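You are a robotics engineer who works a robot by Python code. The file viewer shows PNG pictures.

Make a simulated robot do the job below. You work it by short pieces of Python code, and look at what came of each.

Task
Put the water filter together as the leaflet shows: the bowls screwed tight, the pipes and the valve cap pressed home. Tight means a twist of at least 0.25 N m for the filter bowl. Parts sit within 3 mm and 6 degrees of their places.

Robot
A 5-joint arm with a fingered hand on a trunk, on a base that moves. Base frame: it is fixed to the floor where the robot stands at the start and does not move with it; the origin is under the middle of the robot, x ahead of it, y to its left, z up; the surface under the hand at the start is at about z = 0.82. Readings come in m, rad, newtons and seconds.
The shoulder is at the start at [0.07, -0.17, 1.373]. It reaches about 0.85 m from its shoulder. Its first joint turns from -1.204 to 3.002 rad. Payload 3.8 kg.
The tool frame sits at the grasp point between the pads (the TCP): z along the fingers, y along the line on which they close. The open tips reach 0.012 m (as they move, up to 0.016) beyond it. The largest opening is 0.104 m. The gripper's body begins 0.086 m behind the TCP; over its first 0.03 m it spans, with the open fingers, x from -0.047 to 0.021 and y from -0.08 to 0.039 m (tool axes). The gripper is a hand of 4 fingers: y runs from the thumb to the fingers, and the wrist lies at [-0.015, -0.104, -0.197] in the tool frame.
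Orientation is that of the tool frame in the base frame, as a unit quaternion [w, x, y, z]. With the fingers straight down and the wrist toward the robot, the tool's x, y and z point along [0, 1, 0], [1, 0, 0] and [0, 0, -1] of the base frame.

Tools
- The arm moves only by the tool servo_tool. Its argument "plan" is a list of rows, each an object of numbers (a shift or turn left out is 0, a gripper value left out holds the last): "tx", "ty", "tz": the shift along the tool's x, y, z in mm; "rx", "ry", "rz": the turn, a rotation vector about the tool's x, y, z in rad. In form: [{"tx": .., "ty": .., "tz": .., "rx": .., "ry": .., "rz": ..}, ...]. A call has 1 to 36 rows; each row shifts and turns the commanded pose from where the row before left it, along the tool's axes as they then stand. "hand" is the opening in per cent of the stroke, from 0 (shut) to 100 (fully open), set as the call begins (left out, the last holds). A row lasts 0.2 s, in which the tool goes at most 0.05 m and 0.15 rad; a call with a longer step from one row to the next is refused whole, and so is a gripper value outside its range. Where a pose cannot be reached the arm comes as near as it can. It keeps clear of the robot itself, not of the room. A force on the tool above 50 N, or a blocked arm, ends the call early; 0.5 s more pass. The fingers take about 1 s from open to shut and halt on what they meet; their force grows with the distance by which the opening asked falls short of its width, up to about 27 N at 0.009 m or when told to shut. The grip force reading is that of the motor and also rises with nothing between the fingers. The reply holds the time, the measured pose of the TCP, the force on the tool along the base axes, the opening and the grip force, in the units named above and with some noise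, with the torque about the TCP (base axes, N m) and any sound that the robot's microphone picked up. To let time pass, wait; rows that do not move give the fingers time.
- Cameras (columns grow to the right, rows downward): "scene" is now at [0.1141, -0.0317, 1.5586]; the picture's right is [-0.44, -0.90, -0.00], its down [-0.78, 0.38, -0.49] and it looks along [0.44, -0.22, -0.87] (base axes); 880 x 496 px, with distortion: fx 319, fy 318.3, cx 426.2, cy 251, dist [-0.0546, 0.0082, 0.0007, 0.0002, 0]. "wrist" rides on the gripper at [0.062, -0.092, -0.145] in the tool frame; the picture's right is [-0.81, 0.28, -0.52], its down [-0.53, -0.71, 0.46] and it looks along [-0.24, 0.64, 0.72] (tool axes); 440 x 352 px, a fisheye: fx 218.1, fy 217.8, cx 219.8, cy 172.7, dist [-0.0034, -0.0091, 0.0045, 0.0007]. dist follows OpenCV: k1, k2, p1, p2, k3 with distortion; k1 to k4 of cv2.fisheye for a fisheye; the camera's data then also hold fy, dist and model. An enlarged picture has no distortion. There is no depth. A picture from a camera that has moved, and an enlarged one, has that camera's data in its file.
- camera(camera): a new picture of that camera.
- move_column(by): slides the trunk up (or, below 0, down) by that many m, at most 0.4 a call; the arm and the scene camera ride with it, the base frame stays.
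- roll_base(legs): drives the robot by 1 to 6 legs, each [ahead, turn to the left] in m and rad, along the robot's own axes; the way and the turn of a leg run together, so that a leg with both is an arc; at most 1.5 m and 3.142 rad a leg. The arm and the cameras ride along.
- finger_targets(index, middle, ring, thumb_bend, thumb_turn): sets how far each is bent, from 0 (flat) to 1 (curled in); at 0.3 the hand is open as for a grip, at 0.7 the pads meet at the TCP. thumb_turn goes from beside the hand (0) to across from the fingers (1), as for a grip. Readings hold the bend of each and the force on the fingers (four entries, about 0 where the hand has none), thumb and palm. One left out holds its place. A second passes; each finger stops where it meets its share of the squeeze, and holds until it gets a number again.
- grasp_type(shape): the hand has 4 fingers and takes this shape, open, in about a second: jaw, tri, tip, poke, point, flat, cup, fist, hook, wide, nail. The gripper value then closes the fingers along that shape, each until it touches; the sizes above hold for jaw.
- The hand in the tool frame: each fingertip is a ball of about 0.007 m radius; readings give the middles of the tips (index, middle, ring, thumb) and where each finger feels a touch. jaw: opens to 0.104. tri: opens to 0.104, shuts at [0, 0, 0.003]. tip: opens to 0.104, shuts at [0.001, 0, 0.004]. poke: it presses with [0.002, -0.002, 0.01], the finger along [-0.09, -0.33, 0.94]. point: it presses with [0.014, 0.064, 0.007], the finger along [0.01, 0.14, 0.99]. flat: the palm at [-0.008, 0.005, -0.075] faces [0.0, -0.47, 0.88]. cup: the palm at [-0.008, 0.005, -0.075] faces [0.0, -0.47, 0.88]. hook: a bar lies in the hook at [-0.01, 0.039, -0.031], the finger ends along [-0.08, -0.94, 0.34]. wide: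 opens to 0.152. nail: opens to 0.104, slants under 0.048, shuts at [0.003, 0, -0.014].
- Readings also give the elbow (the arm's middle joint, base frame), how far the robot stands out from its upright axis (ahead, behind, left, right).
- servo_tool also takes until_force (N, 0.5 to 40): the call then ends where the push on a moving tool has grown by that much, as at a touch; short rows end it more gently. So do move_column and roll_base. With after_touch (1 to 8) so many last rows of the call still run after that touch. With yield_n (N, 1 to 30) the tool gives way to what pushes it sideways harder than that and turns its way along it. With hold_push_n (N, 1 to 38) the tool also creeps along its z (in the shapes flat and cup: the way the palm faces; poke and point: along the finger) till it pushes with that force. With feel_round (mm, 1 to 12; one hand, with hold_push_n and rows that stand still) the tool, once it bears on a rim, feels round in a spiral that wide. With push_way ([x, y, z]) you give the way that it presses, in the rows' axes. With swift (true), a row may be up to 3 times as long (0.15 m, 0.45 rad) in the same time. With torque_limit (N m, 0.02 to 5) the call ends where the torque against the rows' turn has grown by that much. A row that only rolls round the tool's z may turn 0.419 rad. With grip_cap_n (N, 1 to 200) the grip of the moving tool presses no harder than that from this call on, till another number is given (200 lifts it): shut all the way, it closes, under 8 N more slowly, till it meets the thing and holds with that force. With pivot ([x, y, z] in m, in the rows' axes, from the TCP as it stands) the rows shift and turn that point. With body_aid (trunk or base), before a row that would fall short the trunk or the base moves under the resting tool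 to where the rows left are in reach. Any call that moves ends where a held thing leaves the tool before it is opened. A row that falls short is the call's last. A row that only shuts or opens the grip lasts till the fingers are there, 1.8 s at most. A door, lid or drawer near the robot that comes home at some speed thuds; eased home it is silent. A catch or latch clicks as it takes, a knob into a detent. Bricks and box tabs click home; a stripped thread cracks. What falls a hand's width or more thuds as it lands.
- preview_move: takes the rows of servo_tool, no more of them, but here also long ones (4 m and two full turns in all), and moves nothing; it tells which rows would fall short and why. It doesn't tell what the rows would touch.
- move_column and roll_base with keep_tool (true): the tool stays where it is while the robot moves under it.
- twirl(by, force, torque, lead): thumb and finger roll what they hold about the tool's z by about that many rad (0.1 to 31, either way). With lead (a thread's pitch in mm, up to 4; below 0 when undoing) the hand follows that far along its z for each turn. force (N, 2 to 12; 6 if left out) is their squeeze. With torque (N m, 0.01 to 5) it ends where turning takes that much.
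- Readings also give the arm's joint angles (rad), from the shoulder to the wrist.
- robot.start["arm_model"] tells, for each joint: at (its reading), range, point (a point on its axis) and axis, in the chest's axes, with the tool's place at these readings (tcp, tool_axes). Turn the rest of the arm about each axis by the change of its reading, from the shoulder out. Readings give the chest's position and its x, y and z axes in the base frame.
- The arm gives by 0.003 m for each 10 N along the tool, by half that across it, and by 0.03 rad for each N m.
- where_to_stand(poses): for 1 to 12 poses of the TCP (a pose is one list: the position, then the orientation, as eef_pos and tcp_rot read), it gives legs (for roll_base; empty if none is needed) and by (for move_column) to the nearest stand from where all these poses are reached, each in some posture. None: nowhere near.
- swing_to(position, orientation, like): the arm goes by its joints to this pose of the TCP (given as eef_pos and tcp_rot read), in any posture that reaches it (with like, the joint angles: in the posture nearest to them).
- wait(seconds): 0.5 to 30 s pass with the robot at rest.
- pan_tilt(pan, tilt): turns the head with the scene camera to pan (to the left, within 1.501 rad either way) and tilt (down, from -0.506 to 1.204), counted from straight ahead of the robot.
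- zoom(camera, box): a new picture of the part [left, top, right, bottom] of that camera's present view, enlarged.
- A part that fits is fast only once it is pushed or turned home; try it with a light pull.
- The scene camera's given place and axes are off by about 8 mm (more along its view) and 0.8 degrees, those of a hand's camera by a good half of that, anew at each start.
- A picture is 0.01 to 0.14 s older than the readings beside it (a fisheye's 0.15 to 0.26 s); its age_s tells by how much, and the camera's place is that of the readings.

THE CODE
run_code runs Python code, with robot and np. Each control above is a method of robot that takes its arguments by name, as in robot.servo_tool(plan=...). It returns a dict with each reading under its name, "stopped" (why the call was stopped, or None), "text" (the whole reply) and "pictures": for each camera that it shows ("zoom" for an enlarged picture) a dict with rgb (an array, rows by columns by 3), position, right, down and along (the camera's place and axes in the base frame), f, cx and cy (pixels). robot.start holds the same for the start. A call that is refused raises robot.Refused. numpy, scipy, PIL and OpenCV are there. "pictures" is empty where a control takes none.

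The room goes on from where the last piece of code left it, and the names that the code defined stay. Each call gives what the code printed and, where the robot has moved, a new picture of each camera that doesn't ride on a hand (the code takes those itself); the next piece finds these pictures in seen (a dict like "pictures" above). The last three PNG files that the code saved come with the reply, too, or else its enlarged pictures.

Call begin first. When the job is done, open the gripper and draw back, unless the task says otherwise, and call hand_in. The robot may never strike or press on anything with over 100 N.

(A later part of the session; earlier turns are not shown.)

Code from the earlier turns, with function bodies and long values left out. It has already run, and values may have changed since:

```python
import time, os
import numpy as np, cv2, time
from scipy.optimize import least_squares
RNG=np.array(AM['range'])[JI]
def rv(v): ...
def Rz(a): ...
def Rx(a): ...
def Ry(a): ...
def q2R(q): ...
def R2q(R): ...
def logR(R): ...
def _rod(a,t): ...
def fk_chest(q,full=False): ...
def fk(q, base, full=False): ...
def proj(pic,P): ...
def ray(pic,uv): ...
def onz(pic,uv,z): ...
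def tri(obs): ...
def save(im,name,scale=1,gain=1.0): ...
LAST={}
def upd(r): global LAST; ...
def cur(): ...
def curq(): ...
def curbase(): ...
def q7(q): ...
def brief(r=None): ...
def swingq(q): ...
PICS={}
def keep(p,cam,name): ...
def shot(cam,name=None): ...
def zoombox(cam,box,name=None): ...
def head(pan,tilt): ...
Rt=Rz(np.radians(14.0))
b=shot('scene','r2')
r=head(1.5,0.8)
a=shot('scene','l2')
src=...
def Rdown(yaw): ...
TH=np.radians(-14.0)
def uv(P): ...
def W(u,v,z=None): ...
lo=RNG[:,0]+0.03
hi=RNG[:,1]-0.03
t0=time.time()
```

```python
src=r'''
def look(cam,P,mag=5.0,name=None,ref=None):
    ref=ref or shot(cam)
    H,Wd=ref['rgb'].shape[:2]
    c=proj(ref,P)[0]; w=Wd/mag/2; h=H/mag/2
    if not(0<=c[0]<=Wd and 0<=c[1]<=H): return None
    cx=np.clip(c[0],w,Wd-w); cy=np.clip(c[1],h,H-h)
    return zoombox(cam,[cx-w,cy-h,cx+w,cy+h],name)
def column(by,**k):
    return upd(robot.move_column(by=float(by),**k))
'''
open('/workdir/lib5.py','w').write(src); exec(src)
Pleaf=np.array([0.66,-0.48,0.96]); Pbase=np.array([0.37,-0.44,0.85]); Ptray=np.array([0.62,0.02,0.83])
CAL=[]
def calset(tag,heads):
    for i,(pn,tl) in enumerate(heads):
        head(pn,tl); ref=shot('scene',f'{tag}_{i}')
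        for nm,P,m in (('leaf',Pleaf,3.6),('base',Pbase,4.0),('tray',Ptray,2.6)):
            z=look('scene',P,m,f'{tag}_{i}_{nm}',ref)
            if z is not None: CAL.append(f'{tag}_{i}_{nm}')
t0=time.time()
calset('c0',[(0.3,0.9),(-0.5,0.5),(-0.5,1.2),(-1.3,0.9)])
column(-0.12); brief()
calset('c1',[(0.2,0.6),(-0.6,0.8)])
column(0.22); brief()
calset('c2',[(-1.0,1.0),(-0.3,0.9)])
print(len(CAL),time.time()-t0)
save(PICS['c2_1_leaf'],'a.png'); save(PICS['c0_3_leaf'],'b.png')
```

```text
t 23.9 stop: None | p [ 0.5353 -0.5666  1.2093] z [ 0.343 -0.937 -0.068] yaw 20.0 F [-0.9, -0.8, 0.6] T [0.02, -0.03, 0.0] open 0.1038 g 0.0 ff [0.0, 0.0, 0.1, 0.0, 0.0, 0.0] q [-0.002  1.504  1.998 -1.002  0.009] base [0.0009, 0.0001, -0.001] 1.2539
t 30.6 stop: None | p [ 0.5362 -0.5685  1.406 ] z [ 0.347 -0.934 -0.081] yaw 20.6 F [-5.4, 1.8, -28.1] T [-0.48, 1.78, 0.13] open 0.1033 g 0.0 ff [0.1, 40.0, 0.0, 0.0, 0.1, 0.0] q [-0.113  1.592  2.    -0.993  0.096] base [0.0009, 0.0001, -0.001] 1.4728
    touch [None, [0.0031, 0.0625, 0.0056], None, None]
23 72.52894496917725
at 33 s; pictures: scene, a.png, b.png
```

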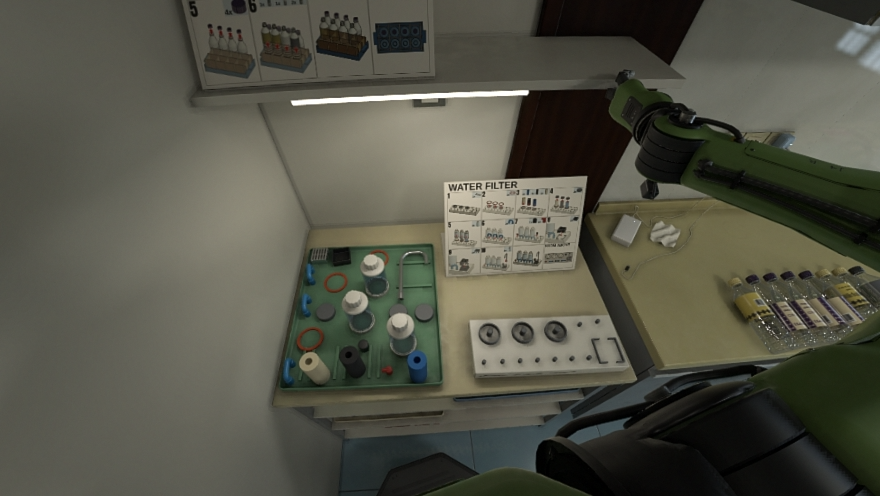

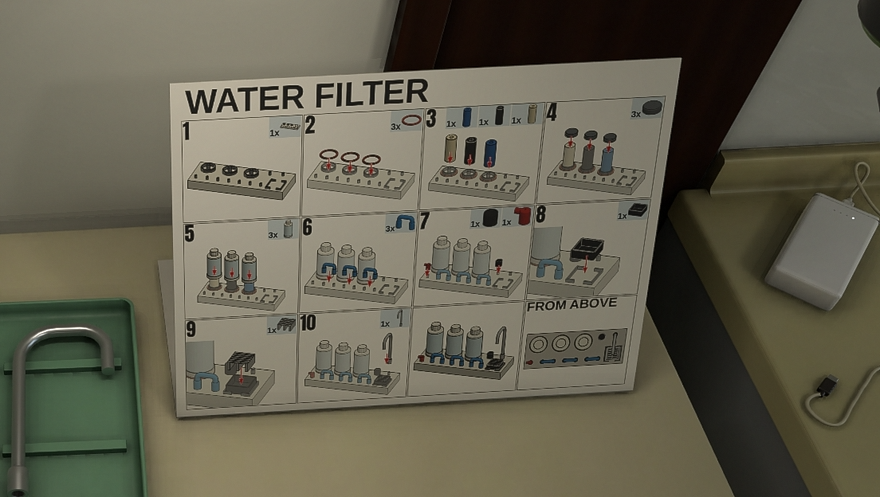

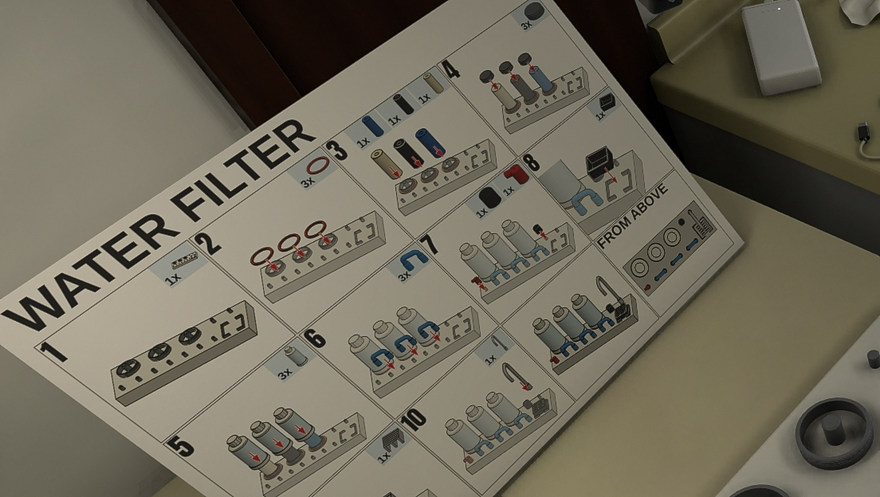

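```python
column(-0.12); brief()
head(-0.3,0.45); a=shot('scene','shelf')
```

```text
t 35.2 stop: None | p [ 0.5352 -0.5651  1.3107] z [ 0.346 -0.936 -0.064] yaw 20.2 F [0.8, 0.3, -0.1] T [-0.02, -0.01, -0.01] open 0.103 g 0.1 ff [0.0, 0.0, 0.1, 0.0, 0.0, 0.0] q [-0.009  1.513  1.995 -0.995  0.016] base [0.0008, 0.0001, -0.001] 1.3535
at 37 s; pictures: scene
```

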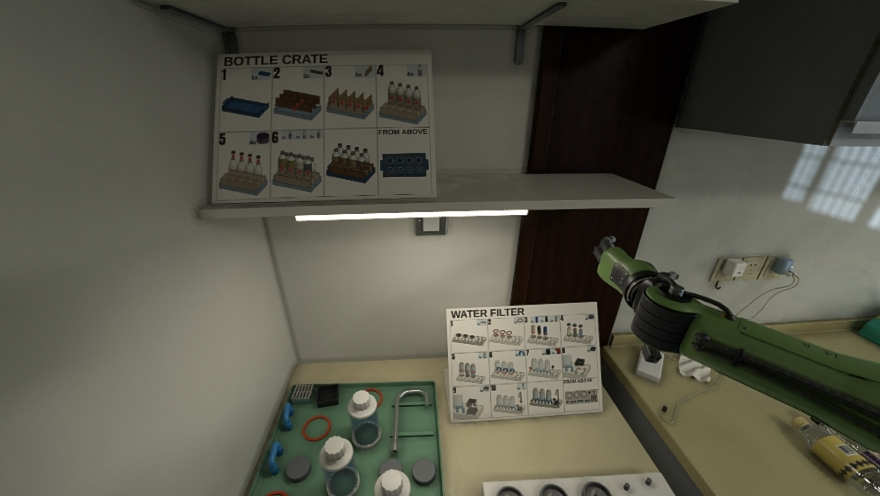

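```python
src=r'''
import pickle
from scipy.sparse import lil_matrix
MOUNT={'scene':np.zeros(7),'wrist':np.zeros(7)}
def camR(p):
    R=np.array([p['right'],p['down'],p['along']]).T
    U,S,Vt=np.linalg.svd(R); return U@Vt
def cal(p,m=None):
    """picture with the mount error taken out"""
    m=MOUNT[p['cam']] if m is None else m
    R=camR(p); Rm=p.get('Rmount',R)
    R2=Rm@rv(m[:3])@Rm.T@R
    q=dict(p); q['position']=np.array(p['position'])+Rm@m[3:6]; q['right'],q['down'],q['along']=R2.T
    q['f']=p['f']*(1+m[6]); q['fy']=p.get('fy',p['f'])*(1+m[6]); return q
sift=cv2.SIFT_create(nfeatures=2500,contrastThreshold=0.02,enable_precise_upscale=True)
FE={}
def feats(n):
    if n not in FE:
        g=cv2.cvtColor(PICS[n]['rgb'],cv2.COLOR_RGB2GRAY); g=np.clip(g*(200/np.percentile(g,99)),0,255).astype(np.uint8)
        k,d=sift.detectAndCompute(g,None); FE[n]=(np.array([x.pt for x in k]),d)
    return FE[n]
def tracks(names,tol=0.012,ratio=0.7,minlen=3):
    par={}
    def find(a):
        while par.setdefault(a,a)!=a: par[a]=par[par[a]]; a=par[a]
        return a
    bf=cv2.BFMatcher()
    cp={n:cal(PICS[n]) for n in names}; rays={n:ray(cp[n],feats(n)[0]) for n in names}
    for i,a in enumerate(names):
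        for b in names[i+1:]:
            ms=bf.knnMatch(feats(a)[1],feats(b)[1],k=2)
            g=[(m.queryIdx,m.trainIdx) for m,n_ in ms if m.distance<ratio*n_.distance]
            if len(g)<8: continue
            g=np.array(g); da=rays[a][g[:,0]]; db=rays[b][g[:,1]]; oa=cp[a]['position']; ob=cp[b]['position']
            ts=np.linspace(0.15,1.3,116)
            X=oa+da[:,None,:]*ts[None,:,None]-ob; X/=np.linalg.norm(X,axis=2)[...,None]
            e=np.linalg.norm(X-db[:,None,:],axis=2).min(1)
            g=g[e<tol]
            if len(g)<8: continue
            F,mask=cv2.findFundamentalMat(feats(a)[0][g[:,0]],feats(b)[0][g[:,1]],cv2.USAC_MAGSAC,1.0,0.999)
            if mask is None: continue
            for x,y in g[mask.ravel()>0]: par[find((a,x))]=find((b,y))
    T={}
    for k in list(par): T.setdefault(find(k),[]).append(k)
    out=[]
    for t in T.values():
        if len(t)>=minlen and len(set(n for n,_ in t))==len(t): out.append([(n,feats(n)[0][i]) for n,i in t])
    return out
'''
open('/workdir/lib6.py','w').write(src); exec(src)
t0=time.time()
T=tracks(CAL,tol=0.03,minlen=4); print(len(T),time.time()-t0, os.cpu_count())
for n in CAL: print(n,PICS[n]['position'],PICS[n]['f'],PICS[n]['cx'],PICS[n]['cy'],PICS[n]['along'],sum(any(x==n for x,_ in t) for t in T))
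```

```text
Traceback (most recent call last):
  File "code13", line 53, in <module>
    T=tracks(CAL,tol=0.03,minlen=4); print(len(T),time.time()-t0, os.cpu_count())
cv2.error: OpenCV(4.12.0) /io/opencv/modules/calib3d/src/usac/estimator.cpp:353: error: (-215:Assertion failed) !model.empty() in function 'setModelParameters'
at 37 s; pictures: none, as the robot has not moved
```

```python
src=open('/workdir/lib6.py').read().replace('cv2.USAC_MAGSAC','cv2.FM_RANSAC')
src+=r'''
def ba(T,free,prior=True,verbose=True,perpic=None):
    names=sorted({n for t in T for n,_ in t}); ni={n:i for i,n in enumerate(names)}
    oi=np.array([ni[n] for t in T for n,_ in t]); ti=np.array([k for k,t in enumerate(T) for _ in t]); U=np.array([u for t in T for _,u in t])
    idx={n:np.where(oi==ni[n])[0] for n in names}
    w=np.ones(len(oi))
    def unpack(x):
        m={k:v.copy() for k,v in MOUNT.items()}
        for j,c in enumerate(free): m[c]=x[7*j:7*j+7]*1e-3
        return m
    def core(x):
        m=unpack(x); D=np.zeros((len(oi),3)); O=np.zeros((len(oi),3))
        for n in names:
            p=cal(PICS[n],m[PICS[n]['cam']]); D[idx[n]]=ray(p,U[idx[n]]); O[idx[n]]=p['position']
        M=(np.eye(3)-D[:,:,None]*D[:,None,:]); Mw=M*w[:,None,None]
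        A=np.zeros((len(T),3,3)); b=np.zeros((len(T),3)); np.add.at(A,ti,Mw); np.add.at(b,ti,np.einsum('nij,nj->ni',Mw,O))
        P=np.linalg.solve(A+1e-9*np.eye(3),b[...,None])[...,0]
        V=P[ti]-O; e=np.einsum('nij,nj->ni',M,V)/np.linalg.norm(V,axis=1)[:,None]
        return e,P
    x=np.concatenate([MOUNT[c]*1e3 for c in free]); sg=np.tile([14,14,14,8,8,8,3.],len(free))
    for it in range(4):
        s=least_squares(lambda x:np.r_[(core(x)[0]*np.sqrt(w)[:,None]).ravel()/0.002,x/sg],x,diff_step=None,x_scale=1.0,max_nfev=8)
        x=s.x; e,P=core(x); en=np.linalg.norm(e,axis=1); w=1/(1+(en/(2*np.median(en)))**2)**2
    if verbose:
        print('median mrad',np.median(en)*1e3,'x',x)
        for n in names: 
            k=idx[n]; print('  ',n,len(k),'med %.2f'%(1e3*np.median(en[k])),'bias',(np.median(e[k],0)*1e3).round(2))
    return unpack(x),P,en
'''
open('/workdir/lib6.py','w').write(src); exec(src)
t0=time.time()
T=tracks(CAL,tol=0.03,minlen=4); print(len(T),time.time()-t0, os.cpu_count())
for n in CAL: print(n,PICS[n]['position'],PICS[n]['f'],PICS[n]['cx'],PICS[n]['cy'],PICS[n]['along'])
m,P,en=ba(T,['scene']); print(time.time()-t0)
```

```text
854 17.393179893493652 2
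c0_0_leaf [0.1285 0.0238 1.5706] 1021.6 -509.1 100.0 [ 0.5941  0.1841 -0.7831]
c0_0_base [0.1285 0.0238 1.5706] 1112.2 -495.2 -430.0 [ 0.5941  0.1841 -0.7831]
c0_0_tray [0.1285 0.0238 1.5706] 803.6 295.1 159.2 [ 0.5941  0.1841 -0.7831]
c0_1_leaf [ 0.1381 -0.0484  1.6076] 1115.7 273.1 -70.3 [ 0.7712 -0.4199 -0.4784]
c0_1_base [ 0.1381 -0.0484  1.6076] 1164.9 45.7 -446.1 [ 0.7712 -0.4199 -0.4784]
c0_1_tray [ 0.1381 -0.0484  1.6076] 761.2 763.3 -129.9 [ 0.7712 -0.4199 -0.4784]
c0_2_leaf [ 0.1024 -0.029   1.5491] 1064.1 262.3 847.7 [ 0.3173 -0.1726 -0.9325]
c0_2_base [ 0.1024 -0.029   1.5491] 1239.3 72.9 484.6 [ 0.3173 -0.1726 -0.9325]
c0_2_tray [ 0.1024 -0.029   1.5491] 788.3 732.4 391.5 [ 0.3173 -0.1726 -0.9325]
c0_3_leaf [ 0.0719 -0.0794  1.5704] 1080.2 1064.8 315.4 [ 0.1655 -0.5971 -0.7849]
c0_3_base [ 0.0719 -0.0794  1.5704] 1248.1 733.9 78.1 [ 0.1655 -0.5971 -0.7849]
c0_3_tray [ 0.0719 -0.0794  1.5704] 739.6 1084.4 -126.2 [ 0.1655 -0.5971 -0.7849]
c1_0_leaf [0.1452 0.019  1.4784] 1010.6 -533.0 -82.8 [ 0.8091  0.1654 -0.5639]
c1_0_tray [0.1452 0.019  1.4784] 791.2 334.8 -49.0 [ 0.8091  0.1654 -0.5639]
c1_1_leaf [ 0.1227 -0.0501  1.4598] 1128.0 367.4 446.2 [ 0.5758 -0.3928 -0.7171]
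c1_1_base [ 0.1227 -0.0501  1.4598] 1246.3 121.5 39.0 [ 0.5758 -0.3928 -0.7171]
c1_1_tray [ 0.1227 -0.0501  1.4598] 779.7 831.0 49.7 [ 0.5758 -0.3928 -0.7171]
c2_0_leaf [ 0.0941 -0.0689  1.6626] 1112.9 750.4 457.7 [ 0.2897 -0.4524 -0.8435]
c2_0_base [ 0.0941 -0.0689  1.6626] 1263.5 484.7 183.5 [ 0.2897 -0.4524 -0.8435]
c2_0_tray [ 0.0941 -0.0689  1.6626] 764.5 924.1 -18.8 [ 0.2897 -0.4524 -0.8435]
c2_1_leaf [ 0.132  -0.0297  1.6704] 1117.9 107.3 325.4 [ 0.5904 -0.181  -0.7865]
c2_1_base [ 0.132  -0.0297  1.6704] 1223.6 -32.2 -88.3 [ 0.5904 -0.181  -0.7865]
c2_1_tray [ 0.132  -0.0297  1.6704] 799.5 610.4 103.5 [ 0.5904 -0.181  -0.7865]
median mrad 0.1948068404051354 x [ 0.6946 -9.8267  3.2752 -2.6863  0.5444 -1.9309 -1.1193]
   c0_0_base 24 med 0.34 bias [-0.02  0.02  0.01]
   c0_0_leaf 300 med 0.25 bias [ 0.04  0.07 -0.  ]
   c0_0_tray 173 med 0.24 bias [-0.04  0.03 -0.02]
   c0_1_base 79 med 0.31 bias [ 0.18 -0.03  0.1 ]
   c0_1_leaf 481 med 0.12 bias [ 0.02 -0.01  0.01]
   c0_1_tray 218 med 0.27 bias [-0.1  -0.05 -0.06]
   c0_2_base 69 med 0.31 bias [0.15 0.02 0.07]
   c0_2_leaf 466 med 0.26 bias [ 0.02 -0.03  0.04]
   c0_2_tray 196 med 0.27 bias [-0.01 -0.09  0.01]
   c0_3_base 119 med 0.21 bias [ 0.04 -0.1   0.09]
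   c0_3_leaf 424 med 0.18 bias [ 0.    0.05 -0.03]
   c0_3_tray 69 med 0.33 bias [0.01 0.09 0.01]
   c1_0_leaf 278 med 0.28 bias [0.09 0.05 0.03]
   c1_0_tray 145 med 0.24 bias [ 0.01 -0.01 -0.  ]
   c1_1_base 53 med 0.30 bias [ 0.11 -0.    0.07]
   c1_1_leaf 536 med 0.14 bias [ 0.03  0.07 -0.02]
   c1_1_tray 111 med 0.35 bias [-0.02  0.   -0.01]
   c2_0_base 167 med 0.16 bias [ 0.06 -0.06  0.06]
   c2_0_leaf 486 med 0.11 bias [-0.02 -0.01 -0.  ]
   c2_0_tray 94 med 0.31 bias [0.03 0.02 0.02]
   c2_1_base 41 med 0.20 bias [ 0.    0.04 -0.02]
   c2_1_leaf 464 med 0.17 bias [-0.07 -0.03 -0.04]
   c2_1_tray 223 med 0.27 bias [-0.08 -0.11 -0.  ]
20.27404260635376
at 37 s; pictures: none, as the robot has not moved
```

```python
MOUNT.update(m)
def roll(legs,**k):
    return upd(robot.roll_base(legs=[[float(a),float(b)] for a,b in legs],**k))
roll([[-0.15,-0.24]]); brief()
roll([[-0.15,0.0]]); brief()
calset('c3',[(-0.3,0.7)])
print(curbase(),uv(curbase()[:2]))
for q in ([0.3,0.3,2.0,-2.0,0],[0.6,0.0,1.6,-2.0,0.0]):
    p,R=fk(np.array(q),curbase()); print(uv(p),R@np.array([-0.24,0.64,0.72]))
```

```text
t 38.5 stop: None | p [ 0.2397 -0.6591  1.3093] z [ 0.115 -0.991 -0.07 ] yaw 6.6 F [0.1, 0.2, -0.9] T [0.01, -0.01, -0.01] open 0.103 g 0.0 ff [0.0, 0.0, 0.0, 0.0, 0.1, 0.1] q [-0.026  1.536  2.    -1.     0.047] base [-0.1463, 0.0157, -0.228] 1.3522
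t 40.5 stop: None | p [ 0.0951 -0.6257  1.309 ] z [ 0.112 -0.991 -0.067] yaw 6.4 F [-0.3, -0.3, -0.2] T [0.02, 0.0, 0.04] open 0.103 g 0.1 ff [0.1, 0.1, 0.1, 0.0, 0.0, 0.0] q [-0.026  1.536  2.    -1.     0.047] base [-0.2934, 0.0561, -0.237] 1.3535
[-0.292   0.0521 -0.2411  1.3542] [-0.2959 -0.0201]
[ 0.1613 -0.3123  1.0003] [ 0.1927 -0.5758 -0.7855]
[ 0.2465 -0.1728  1.0106] [ 0.2021 -0.2969 -0.9255]
at 42 s; pictures: scene, 082_zoom.png, 083_zoom.png, 084_zoom.png
```

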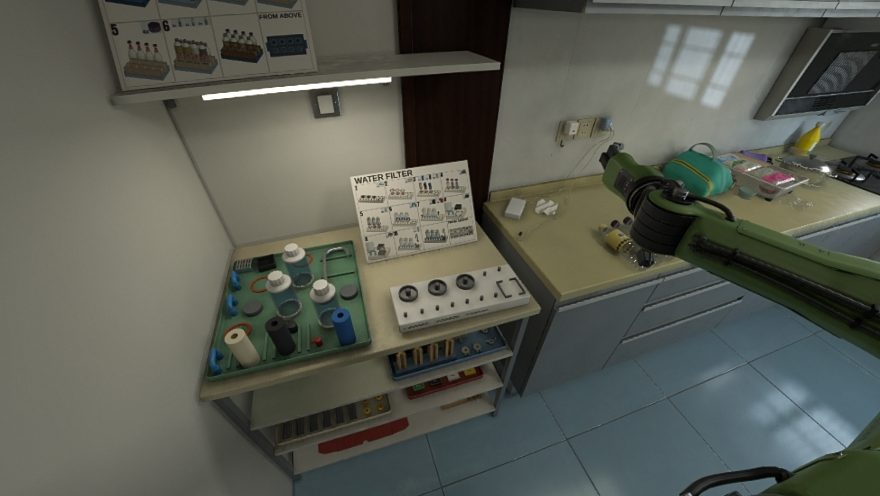

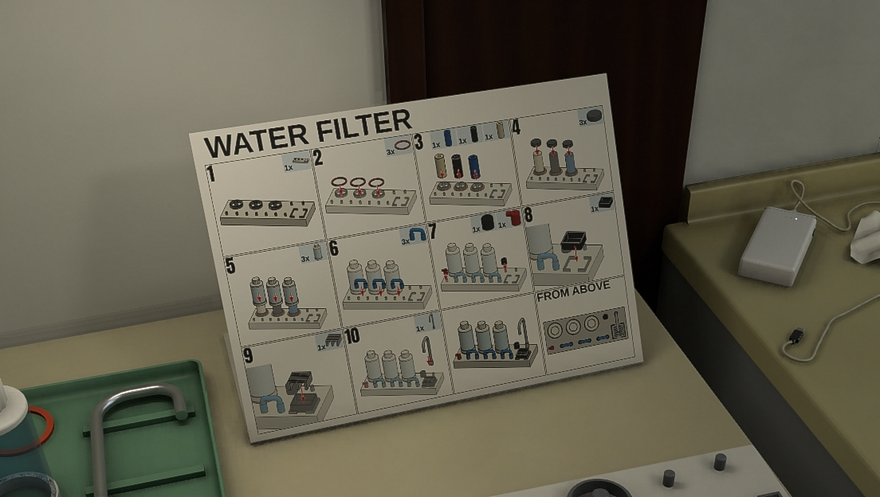

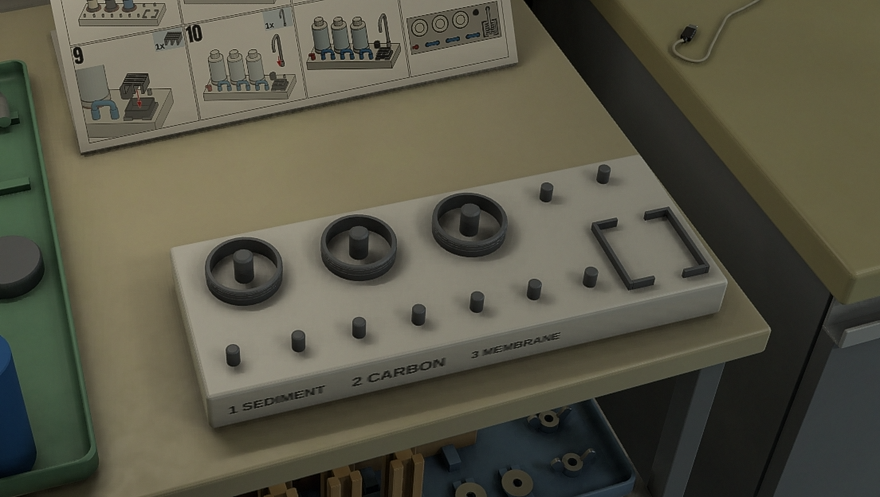

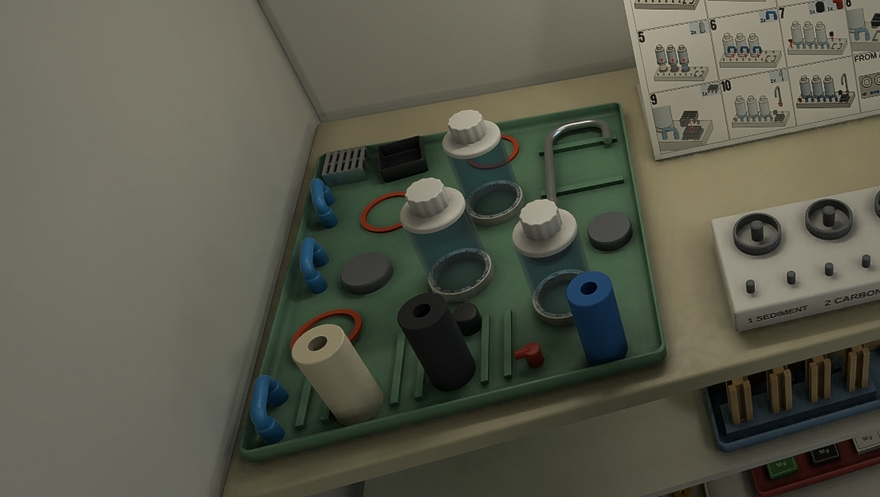

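```python
T=tracks(CAL,tol=0.02,minlen=4); print(len(T))
m,P,en=ba(T,['scene'])
print(LAST['text'])
```

```text
985
median mrad 0.19295807510222712 x [ 0.5849 -9.877   3.2856 -2.5932  0.4539 -2.4901 -0.4878]
   c0_0_base 27 med 0.64 bias [-0.03  0.05  0.02]
   c0_0_leaf 312 med 0.28 bias [ 0.05  0.1  -0.02]
   c0_0_tray 179 med 0.37 bias [-0.03  0.03 -0.03]
   c0_1_base 91 med 0.30 bias [ 0.15 -0.04  0.11]
   c0_1_leaf 523 med 0.12 bias [ 0.02 -0.01  0.01]
   c0_1_tray 230 med 0.25 bias [-0.1  -0.06 -0.05]
   c0_2_base 86 med 0.29 bias [0.1  0.04 0.06]
   c0_2_leaf 488 med 0.24 bias [ 0.02 -0.02  0.05]
   c0_2_tray 198 med 0.26 bias [-0.   -0.08  0.01]
   c0_3_base 125 med 0.22 bias [ 0.02 -0.11  0.09]
   c0_3_leaf 471 med 0.16 bias [ 0.01  0.03 -0.02]
   c0_3_tray 72 med 0.31 bias [0.02 0.03 0.02]
   c1_0_leaf 302 med 0.37 bias [0.11 0.11 0.04]
   c1_0_tray 151 med 0.32 bias [ 0.04 -0.01  0.02]
   c1_1_base 65 med 0.33 bias [ 0.11 -0.03  0.08]
   c1_1_leaf 583 med 0.15 bias [0.05 0.05 0.01]
   c1_1_tray 112 med 0.27 bias [-0.    0.01  0.  ]
   c2_0_base 180 med 0.17 bias [ 0.05 -0.06  0.06]
   c2_0_leaf 537 med 0.11 bias [-0.01 -0.   -0.  ]
   c2_0_tray 93 med 0.35 bias [0.02 0.03 0.01]
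   c2_1_base 51 med 0.28 bias [-0.05  0.04 -0.03]
   c2_1_leaf 506 med 0.20 bias [-0.09 -0.03 -0.05]
   c2_1_tray 226 med 0.27 bias [-0.07 -0.12 -0.01]
   c3_0_base 172 med 0.20 bias [ 0.06 -0.02  0.09]
   c3_0_leaf 434 med 0.12 bias [-0.02  0.04 -0.04]
   c3_0_tray 193 med 0.20 bias [-0.05 -0.08 -0.02]
time_s: 41.6
eef_pos: [0.0929, -0.6257, 1.3083]
tcp_rot: [0.515, 0.493, 0.539, -0.449]
ft_force: [0.2, -0.2, 0.0]
torque: [0.01, -0.03, -0.04]
opening: 0.103
gripper_force: 0.1
shape: jaw
bend: [0.33, 0.3, 0.3, 0.3, 0.97]
finger forces: [0.1, 0.1, 0.1, 0.0, 0.0, 0.1]
fingertips: [[0.0059, 0.0537, 0.0032], [-0.0116, 0.0594, 0.004], [-0.028, 0.0594, 0.0005], [0.0002, -0.0603, 0.0027]]
joint angles: [-0.028, 1.536, 0.0, 2.0, 0.0, -1.0, 0.045]
elbow: [-0.321, -0.464, 1.3392]
trunk travel left (down, up): [-0.805, 0.135]
robot x, y, heading: [-0.2934, 0.056, -0.237]
stands out: [0.604, 0.272, 0.309, 0.596]
chest position: [-0.292, 0.0521, 1.3542]
chest axes: [[0.9711, -0.2388, -0.0001], [0.2388, 0.9711, 0.0003], [0.0, -0.0003, 1.0]]
head pan, tilt: [-0.3, 0.7]
at 42 s; pictures: none, as the robot has not moved
```

```python
q=[0.2,0.3,1.9,-1.9,0]
p,R=fk(np.array(q),curbase()); print(uv(p))
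swingq(q); brief()
for j7 in (-2.0,-1.5,1.5,2.0,2.8):
    p,R=fk(np.array([0.2,0.3,1.9,-1.9,j7]),curbase()); print(j7,uv(p),uv(R@np.array([-0.24,0.64,0.72])))
swingq([0.2,0.3,1.9,-1.9,2.6]); brief()
a=shot('wrist','self1'); save(a,'a.png',2,1.3)
print(LAST['stands out'])
```

```text
[ 0.1368 -0.3205  0.9393]
t 44.7 stop: None | p [ 0.0554 -0.3446  0.939 ] z [-0.481 -0.127 -0.868] yaw -24.8 F [-0.8, 0.3, 0.1] T [-0.03, 0.04, 0.01] open 0.103 g 0.1 ff [0.0, 0.0, 0.0, 0.0, 0.0, 0.0] q [ 0.199  0.302  1.906 -1.902 -0.003] base [-0.2934, 0.056, -0.237] 1.3542
-2.0 [ 0.1694 -0.3709  0.962 ] [ 0.375  -0.1196 -0.9114]
-1.5 [ 0.1515 -0.367   0.9571] [ 0.4267 -0.2245 -0.8678]
1.5 [ 0.1847 -0.2998  0.9426] [-0.0512 -0.3743 -0.9181]
2.0 [ 0.1996 -0.3096  0.9488] [-0.0607 -0.2562 -0.9572]
2.8 [ 0.2078 -0.3365  0.9589] [ 0.0438 -0.0925 -0.9875]
t 48.5 stop: None | p [ 0.122  -0.3698  0.9569] z [ 0.67  -0.103 -0.735] yaw -149.3 F [0.2, -0.1, 0.2] T [-0.01, -0.03, -0.03] open 0.103 g 0.1 ff [0.0, 0.0, 0.1, 0.0, 0.0, 0.1] q [ 0.201  0.3    1.902 -1.904  2.602] base [-0.2934, 0.056, -0.237] 1.3542
[0.552, 0.272, 0.309, 0.357]
at 48 s; pictures: scene, a.png
```

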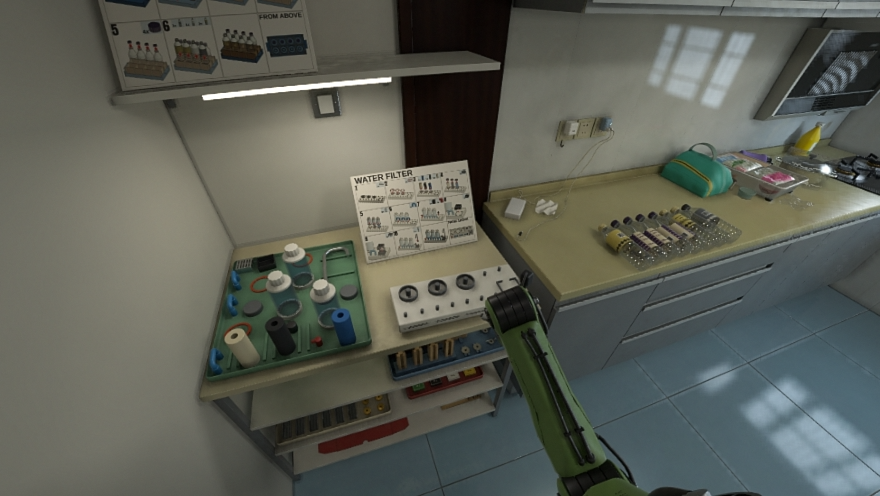

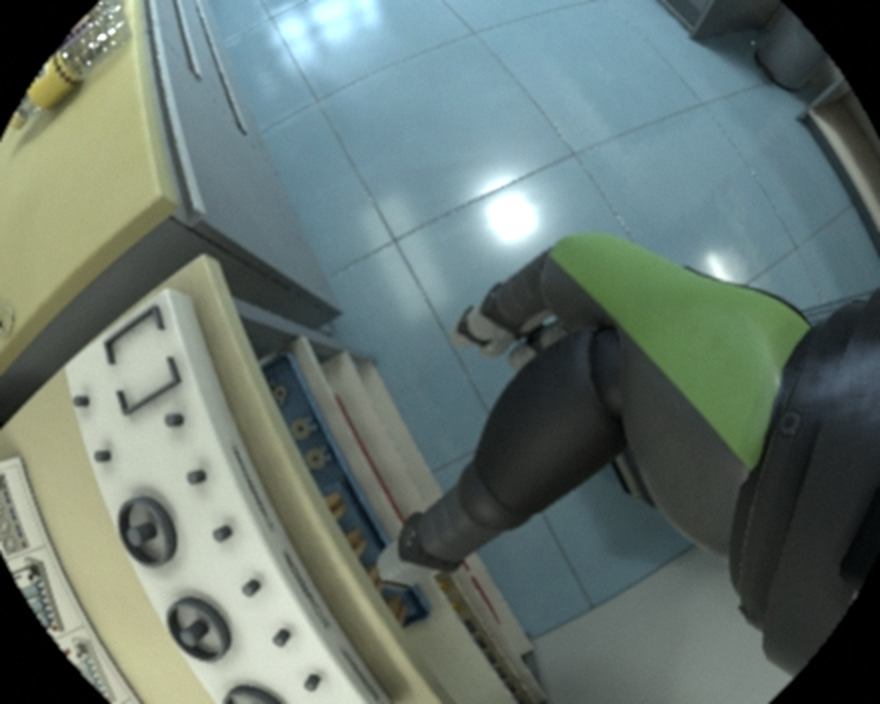

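```python
swingq([0.2,0.3,1.9,-1.9,-0.3]); brief()
a=shot('wrist','self2'); save(a,'a.png',2,1.5)
z=zoombox('wrist',[60,60,260,220]); print({k:v for k,v in z.items() if k not in('rgb','state')}, z['rgb'].shape); print({k:v for k,v in a.items() if k not in('rgb','state')})
save(z,'b.png',1,1.5)
```

```text
t 52.6 stop: None | p [ 0.0496 -0.3528  0.9401] z [-0.505 -0.294 -0.811] yaw -10.6 F [-0.2, 0.1, 0.3] T [0.01, 0.03, 0.01] open 0.103 g 0.0 ff [0.0, 0.1, 0.0, 0.0, 0.0, 0.0] q [ 0.201  0.3    1.902 -1.902 -0.3  ] base [-0.2934, 0.056, -0.237] 1.3542
{'position': array([ 0.0445, -0.2379,  1.0826]), 'right': array([ 0.5075, -0.6552,  0.5597]), 'down': array([-0.8402, -0.5204,  0.1526]), 'along': array([ 0.1913, -0.5477, -0.8146]), 'f': 354.7, 'cx': 366.7, 'cy': 300.8, 'age_s': 0.187, 'cam': 'wrist'} (440, 440, 3)
{'position': array([ 0.0445, -0.2379,  1.0826]), 'right': array([ 0.5075, -0.6552,  0.5597]), 'down': array([-0.8402, -0.5204,  0.1526]), 'along': array([ 0.1913, -0.5477, -0.8146]), 'f': 218.1, 'cx': 219.8, 'cy': 172.7, 'fy': 217.8, 'dist': array([-0.0034, -0.0091,  0.0045,  0.0007]), 'model': 'fisheye', 'age_s': 0.187, 'cam': 'wrist'}
at 53 s; pictures: scene, a.png, b.png
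```

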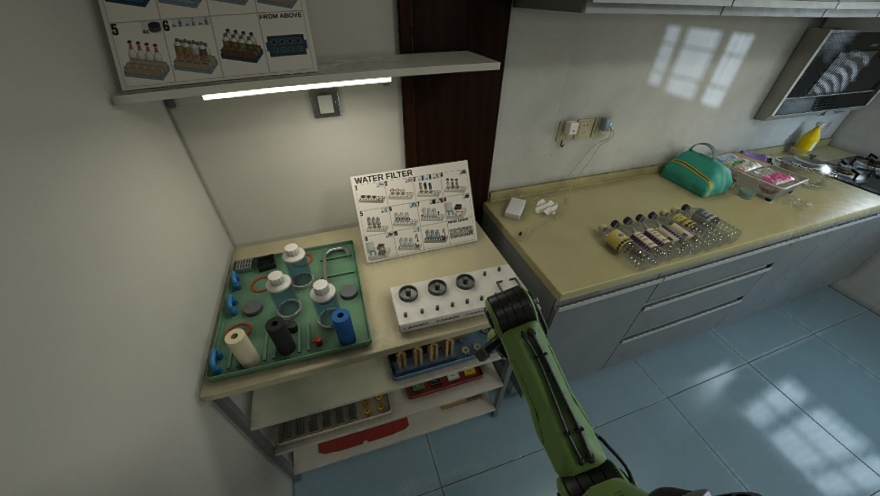

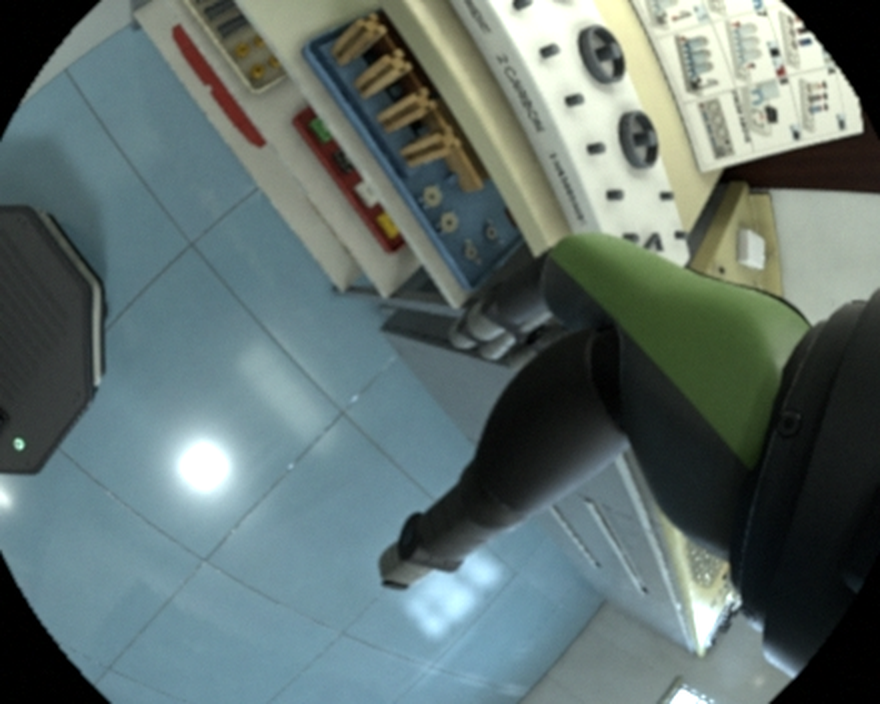

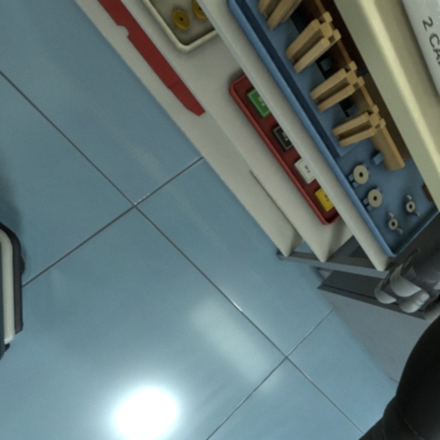

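```python
a=PICS['self2']; b=curbase()
pts=np.array([(0,205),(30,206),(50,214),(103,282),(103,378),(36,473),(0,472)])/2
for z in (0.1,0.2,0.3):
    P=onz(a,pts,z); print(z,((P-[b[0],b[1],0])@Rz(b[2]))[:,:2].round(3).tolist())
sp=cal(PICS['c3_0']); s2=cal(PICS['c2_1'])
for n,(u1,u2) in dict(shelfR=((499,63),(684,77)),shelfL=((112,98),(191,96)),tabFL=((199,396),(273,403)),tabFR=((540,308),(637,378)),cnt=((557,297),(658,369)),leafTL=((350,177),(444,181)),leafTR=((467,160),(587,177)),leafBL=((368,263),(448,278)),leafBR=((478,240),(576,269))).items():
    P,e=tri([(sp,u1),(s2,u2)]); print(n,uv(P),np.round(e,4))
print(uv(onz(s2,(312,229),0.82)),uv(onz(sp,(234,248),0.82)))
```

```text
0.1 [[0.174, 0.216], [0.229, 0.157], [0.255, 0.107], [0.258, -0.092], [0.114, -0.236], [-0.186, -0.249], [-0.259, -0.176]]
0.2 [[0.196, 0.174], [0.246, 0.121], [0.269, 0.076], [0.272, -0.103], [0.143, -0.233], [-0.127, -0.244], [-0.192, -0.178]]
0.3 [[0.219, 0.131], [0.263, 0.084], [0.284, 0.045], [0.286, -0.115], [0.172, -0.229], [-0.068, -0.239], [-0.126, -0.181]]
shelfR [ 0.732  -0.5192  1.4141] [0.0007 0.0007]
shelfL [0.7275 0.4097 1.4122] [0.0008 0.0008]
tabFL [0.3392 0.3969 0.8153] [0.0009 0.0009]
tabFR [ 0.3462 -0.5537  0.8104] [0.0017 0.0017]
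cnt [ 0.3629 -0.6207  0.8179] [0.0012 0.0012]
leafTL [ 0.8548 -0.0757  1.0766] [0.0006 0.0006]
leafTR [ 0.8381 -0.491   1.0863] [0.0009 0.0009]
leafBL [ 0.6786 -0.0801  0.8362] [0.0008 0.0008]
leafBR [ 0.6899 -0.4958  0.8313] [0.0011 0.0011]
[0.9315 0.3913 0.82  ] [0.9345 0.3993 0.82  ]
at 53 s; pictures: none, as the robot has not moved
```

```python
for q in ([0.3,1.2,1.9,0.6,0],[0.3,1.2,1.9,0.3,0],[0.3,1.2,1.7,0.6,0]):
    p,R,pts,ax=fk(np.array(q),(0,0,0,1.354),True); print(p,pts[3],R[:,0],R[:,1],R[:,2])
swingq([0.3,1.2,1.9,-0.6,0]); brief()
swingq([0.3,1.2,1.8,0.6,0]); brief()
head(0.0,0.6)
p,R=cur()
a=look('scene',p+R@[0,-0.03,-0.09],1.6,'hand_a'); save(a,'a.png',1,1.5)
```

```text
[ 0.5336 -0.2762  1.4373] [ 0.3931 -0.4266  1.3495] [ 0.2757  0.3622 -0.8904] [-0.37    0.8949  0.2495] [0.8872 0.2607 0.3807]
[ 0.5765 -0.3268  1.43  ] [ 0.3931 -0.4266  1.3495] [ 0.2757  0.3622 -0.8904] [-0.0913  0.932   0.3508] [ 0.9569 -0.0154  0.29  ]
[ 0.5766 -0.3614  1.416 ] [ 0.406  -0.4792  1.3321] [ 0.2757  0.3622 -0.8904] [-0.1864  0.9288  0.3202] [0.943  0.0777 0.3236]
t 55.0 stop: None | p [ 0.1715 -0.5829  1.3637] z [ 0.467 -0.879 -0.095] yaw 25.3 F [0.6, -0.2, -0.8] T [-0.01, -0.06, 0.0] open 0.103 g 0.1 ff [0.0, 0.1, 0.0, 0.0, 0.1, 0.1] q [ 0.302  1.203  1.902 -0.606  0.002] base [-0.2934, 0.056, -0.237] 1.3541
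t 57.2 stop: None | p [ 0.1742 -0.39    1.4283] z [ 0.933 -0.054  0.356] yaw 93.2 F [-0.3, -0.6, 0.1] T [0.03, -0.02, -0.01] open 0.103 g 0.1 ff [0.0, 0.0, 0.0, 0.0, 0.0, 0.0] q [0.304 1.201 1.799 0.602 0.003] base [-0.2934, 0.056, -0.237] 1.3542
at 58 s; pictures: scene, a.png
```

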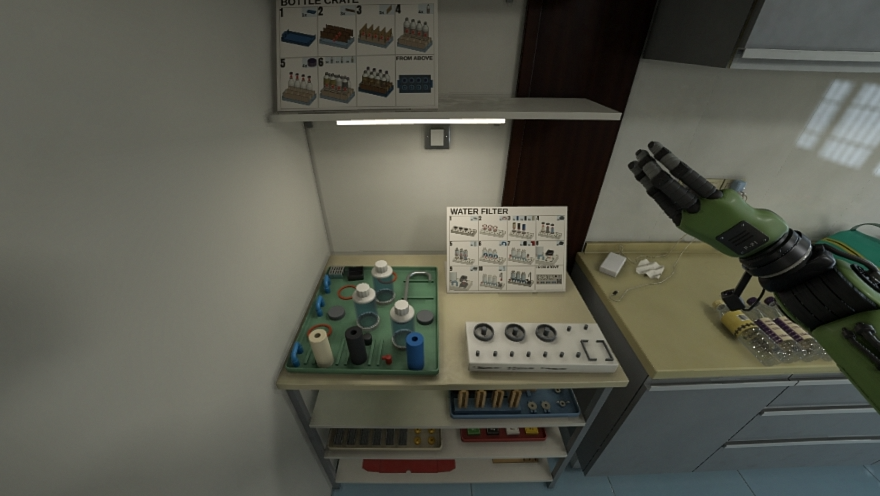

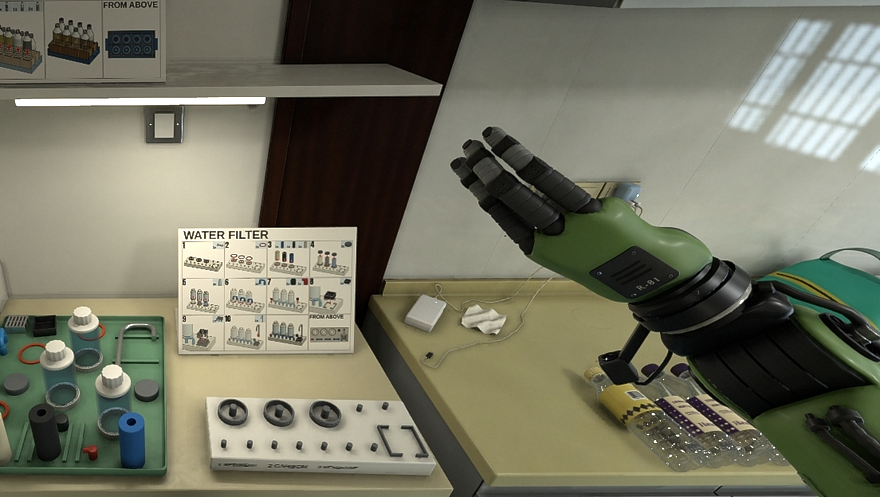

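```python
src=r'''
def rect(pic,o,e1,e2,r1,r2,res=0.0005,grid=0.01,gain=1.4,lab=0.05):
    """picture resampled on the plane o+a*e1+b*e2; a to the right, b upward"""
    a=np.arange(r1[0],r1[1],res); b=np.arange(r2[1],r2[0],-res)
    A,B=np.meshgrid(a,b); P=np.array(o)+A[...,None]*np.array(e1)+B[...,None]*np.array(e2)
    m=proj(pic,P.reshape(-1,3)).reshape(len(b),len(a),2).astype(np.float32)
    im=cv2.remap(pic['rgb'],m[...,0],m[...,1],cv2.INTER_CUBIC); im=np.clip(im*float(gain),0,255).astype(np.uint8)
    if grid:
        ov=im.copy()
        for g in np.arange(np.ceil(r1[0]/grid),r1[1]/grid):
            x=int(round((g*grid-r1[0])/res)); big=abs((g*grid/lab)-round(g*grid/lab))<1e-6
            cv2.line(ov,(x,0),(x,len(b)),(255,255,0) if big else (0,255,255),1)
            if big: cv2.putText(im,'%g'%round(g*grid*1000),(x+2,12),0,0.4,(255,0,255),1); cv2.putText(ov,'%g'%round(g*grid*1000),(x+2,12),0,0.4,(255,0,255),1)
        for g in np.arange(np.ceil(r2[0]/grid),r2[1]/grid):
            y=int(round((r2[1]-g*grid)/res)); big=abs((g*grid/lab)-round(g*grid/lab))<1e-6
            cv2.line(ov,(0,y),(len(a),y),(255,255,0) if big else (0,255,255),1)
            if big: cv2.putText(im,'%g'%round(g*grid*1000),(2,y-2),0,0.4,(255,0,255),1); cv2.putText(ov,'%g'%round(g*grid*1000),(2,y-2),0,0.4,(255,0,255),1)
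        im=cv2.addWeighted(im,0.78,ov,0.22,0)
    return im
def servo(plan,**k):
    return upd(robot.servo_tool(plan=plan,**k))
def hand(pc,n=1,**k):
    return servo([{}]*n,hand=float(pc),**k)
def shape(s): return upd(robot.grasp_type(shape=s))
'''
open('/workdir/lib7.py','w').write(src); exec(src)
cam=np.array(PICS['hand_a']['position'])
def f(q):
    p,R=fk(q,curbase()); d=cam-(p+R@[0,-0.02,-0.06]); d/=np.linalg.norm(d)
    return np.r_[(R[:,0]-d)*5,(q-curq())*[1,1,1,0.1,0.01]]
s=least_squares(f,curq()+[0,0,0,0,-1]); print(s.x,s.fun, uv(fk(s.x,curbase())[0]))
swingq(s.x); brief()
p,R=cur(); 
ims=[]
for sh,o in (('jaw',100),('tip',50),('nail',20)):
    shape(sh); hand(o,3); print(sh,o,LAST['opening'],LAST['bend'],LAST['fingertips'])
    p,R=cur(); a=cal(look('scene',p+R@[0,-0.03,-0.07],1.8,'hand_'+sh))
    ims.append(rect(a,p,R[:,1],-R[:,2],(-0.16,0.09),(-0.03,0.24),0.0005,gain=1.8))
save(np.hstack(ims),'a.png')
```

```text
[0.3035 1.2012 1.7973 0.3773 1.8126] [-0.0004 -0.0001 -0.0002 -0.0005  0.0002 -0.0017 -0.0223  0.0181] [ 0.2597 -0.3265  1.4154]
t 61.0 stop: None | p [ 0.1737 -0.3792  1.4161] z [ 0.811  0.566 -0.149] yaw -31.6 F [0.5, -0.8, 0.1] T [0.02, -0.02, 0.01] open 0.103 g 0.0 ff [0.0, 0.0, 0.0, 0.1, 0.1, 0.0] q [0.307 1.201 1.794 0.38  1.812] base [-0.2934, 0.056, -0.237] 1.3539
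jaw 100 0.103 [0.33, 0.3, 0.3, 0.3, 0.97] [[0.0059, 0.0537, 0.0032], [-0.0116, 0.0594, 0.004], [-0.028, 0.0594, 0.0005], [0.0002, -0.0603, 0.0027]]
tip 50 0.051 [0.5, 0.93, 0.95, 0.5, 1.0] [[-0.0001, 0.0331, 0.0042], [-0.0091, -0.0045, -0.0473], [-0.0249, -0.0062, -0.0551], [0.0, -0.0339, 0.003]]
nail 20 0.021 [0.72, 0.93, 0.95, 0.5, 1.0] [[0.003, 0.0172, -0.0141], [-0.0091, -0.0045, -0.0473], [-0.0249, -0.0062, -0.0551], [0.0025, -0.0186, -0.0147]]
at 69 s; pictures: scene, a.png
```

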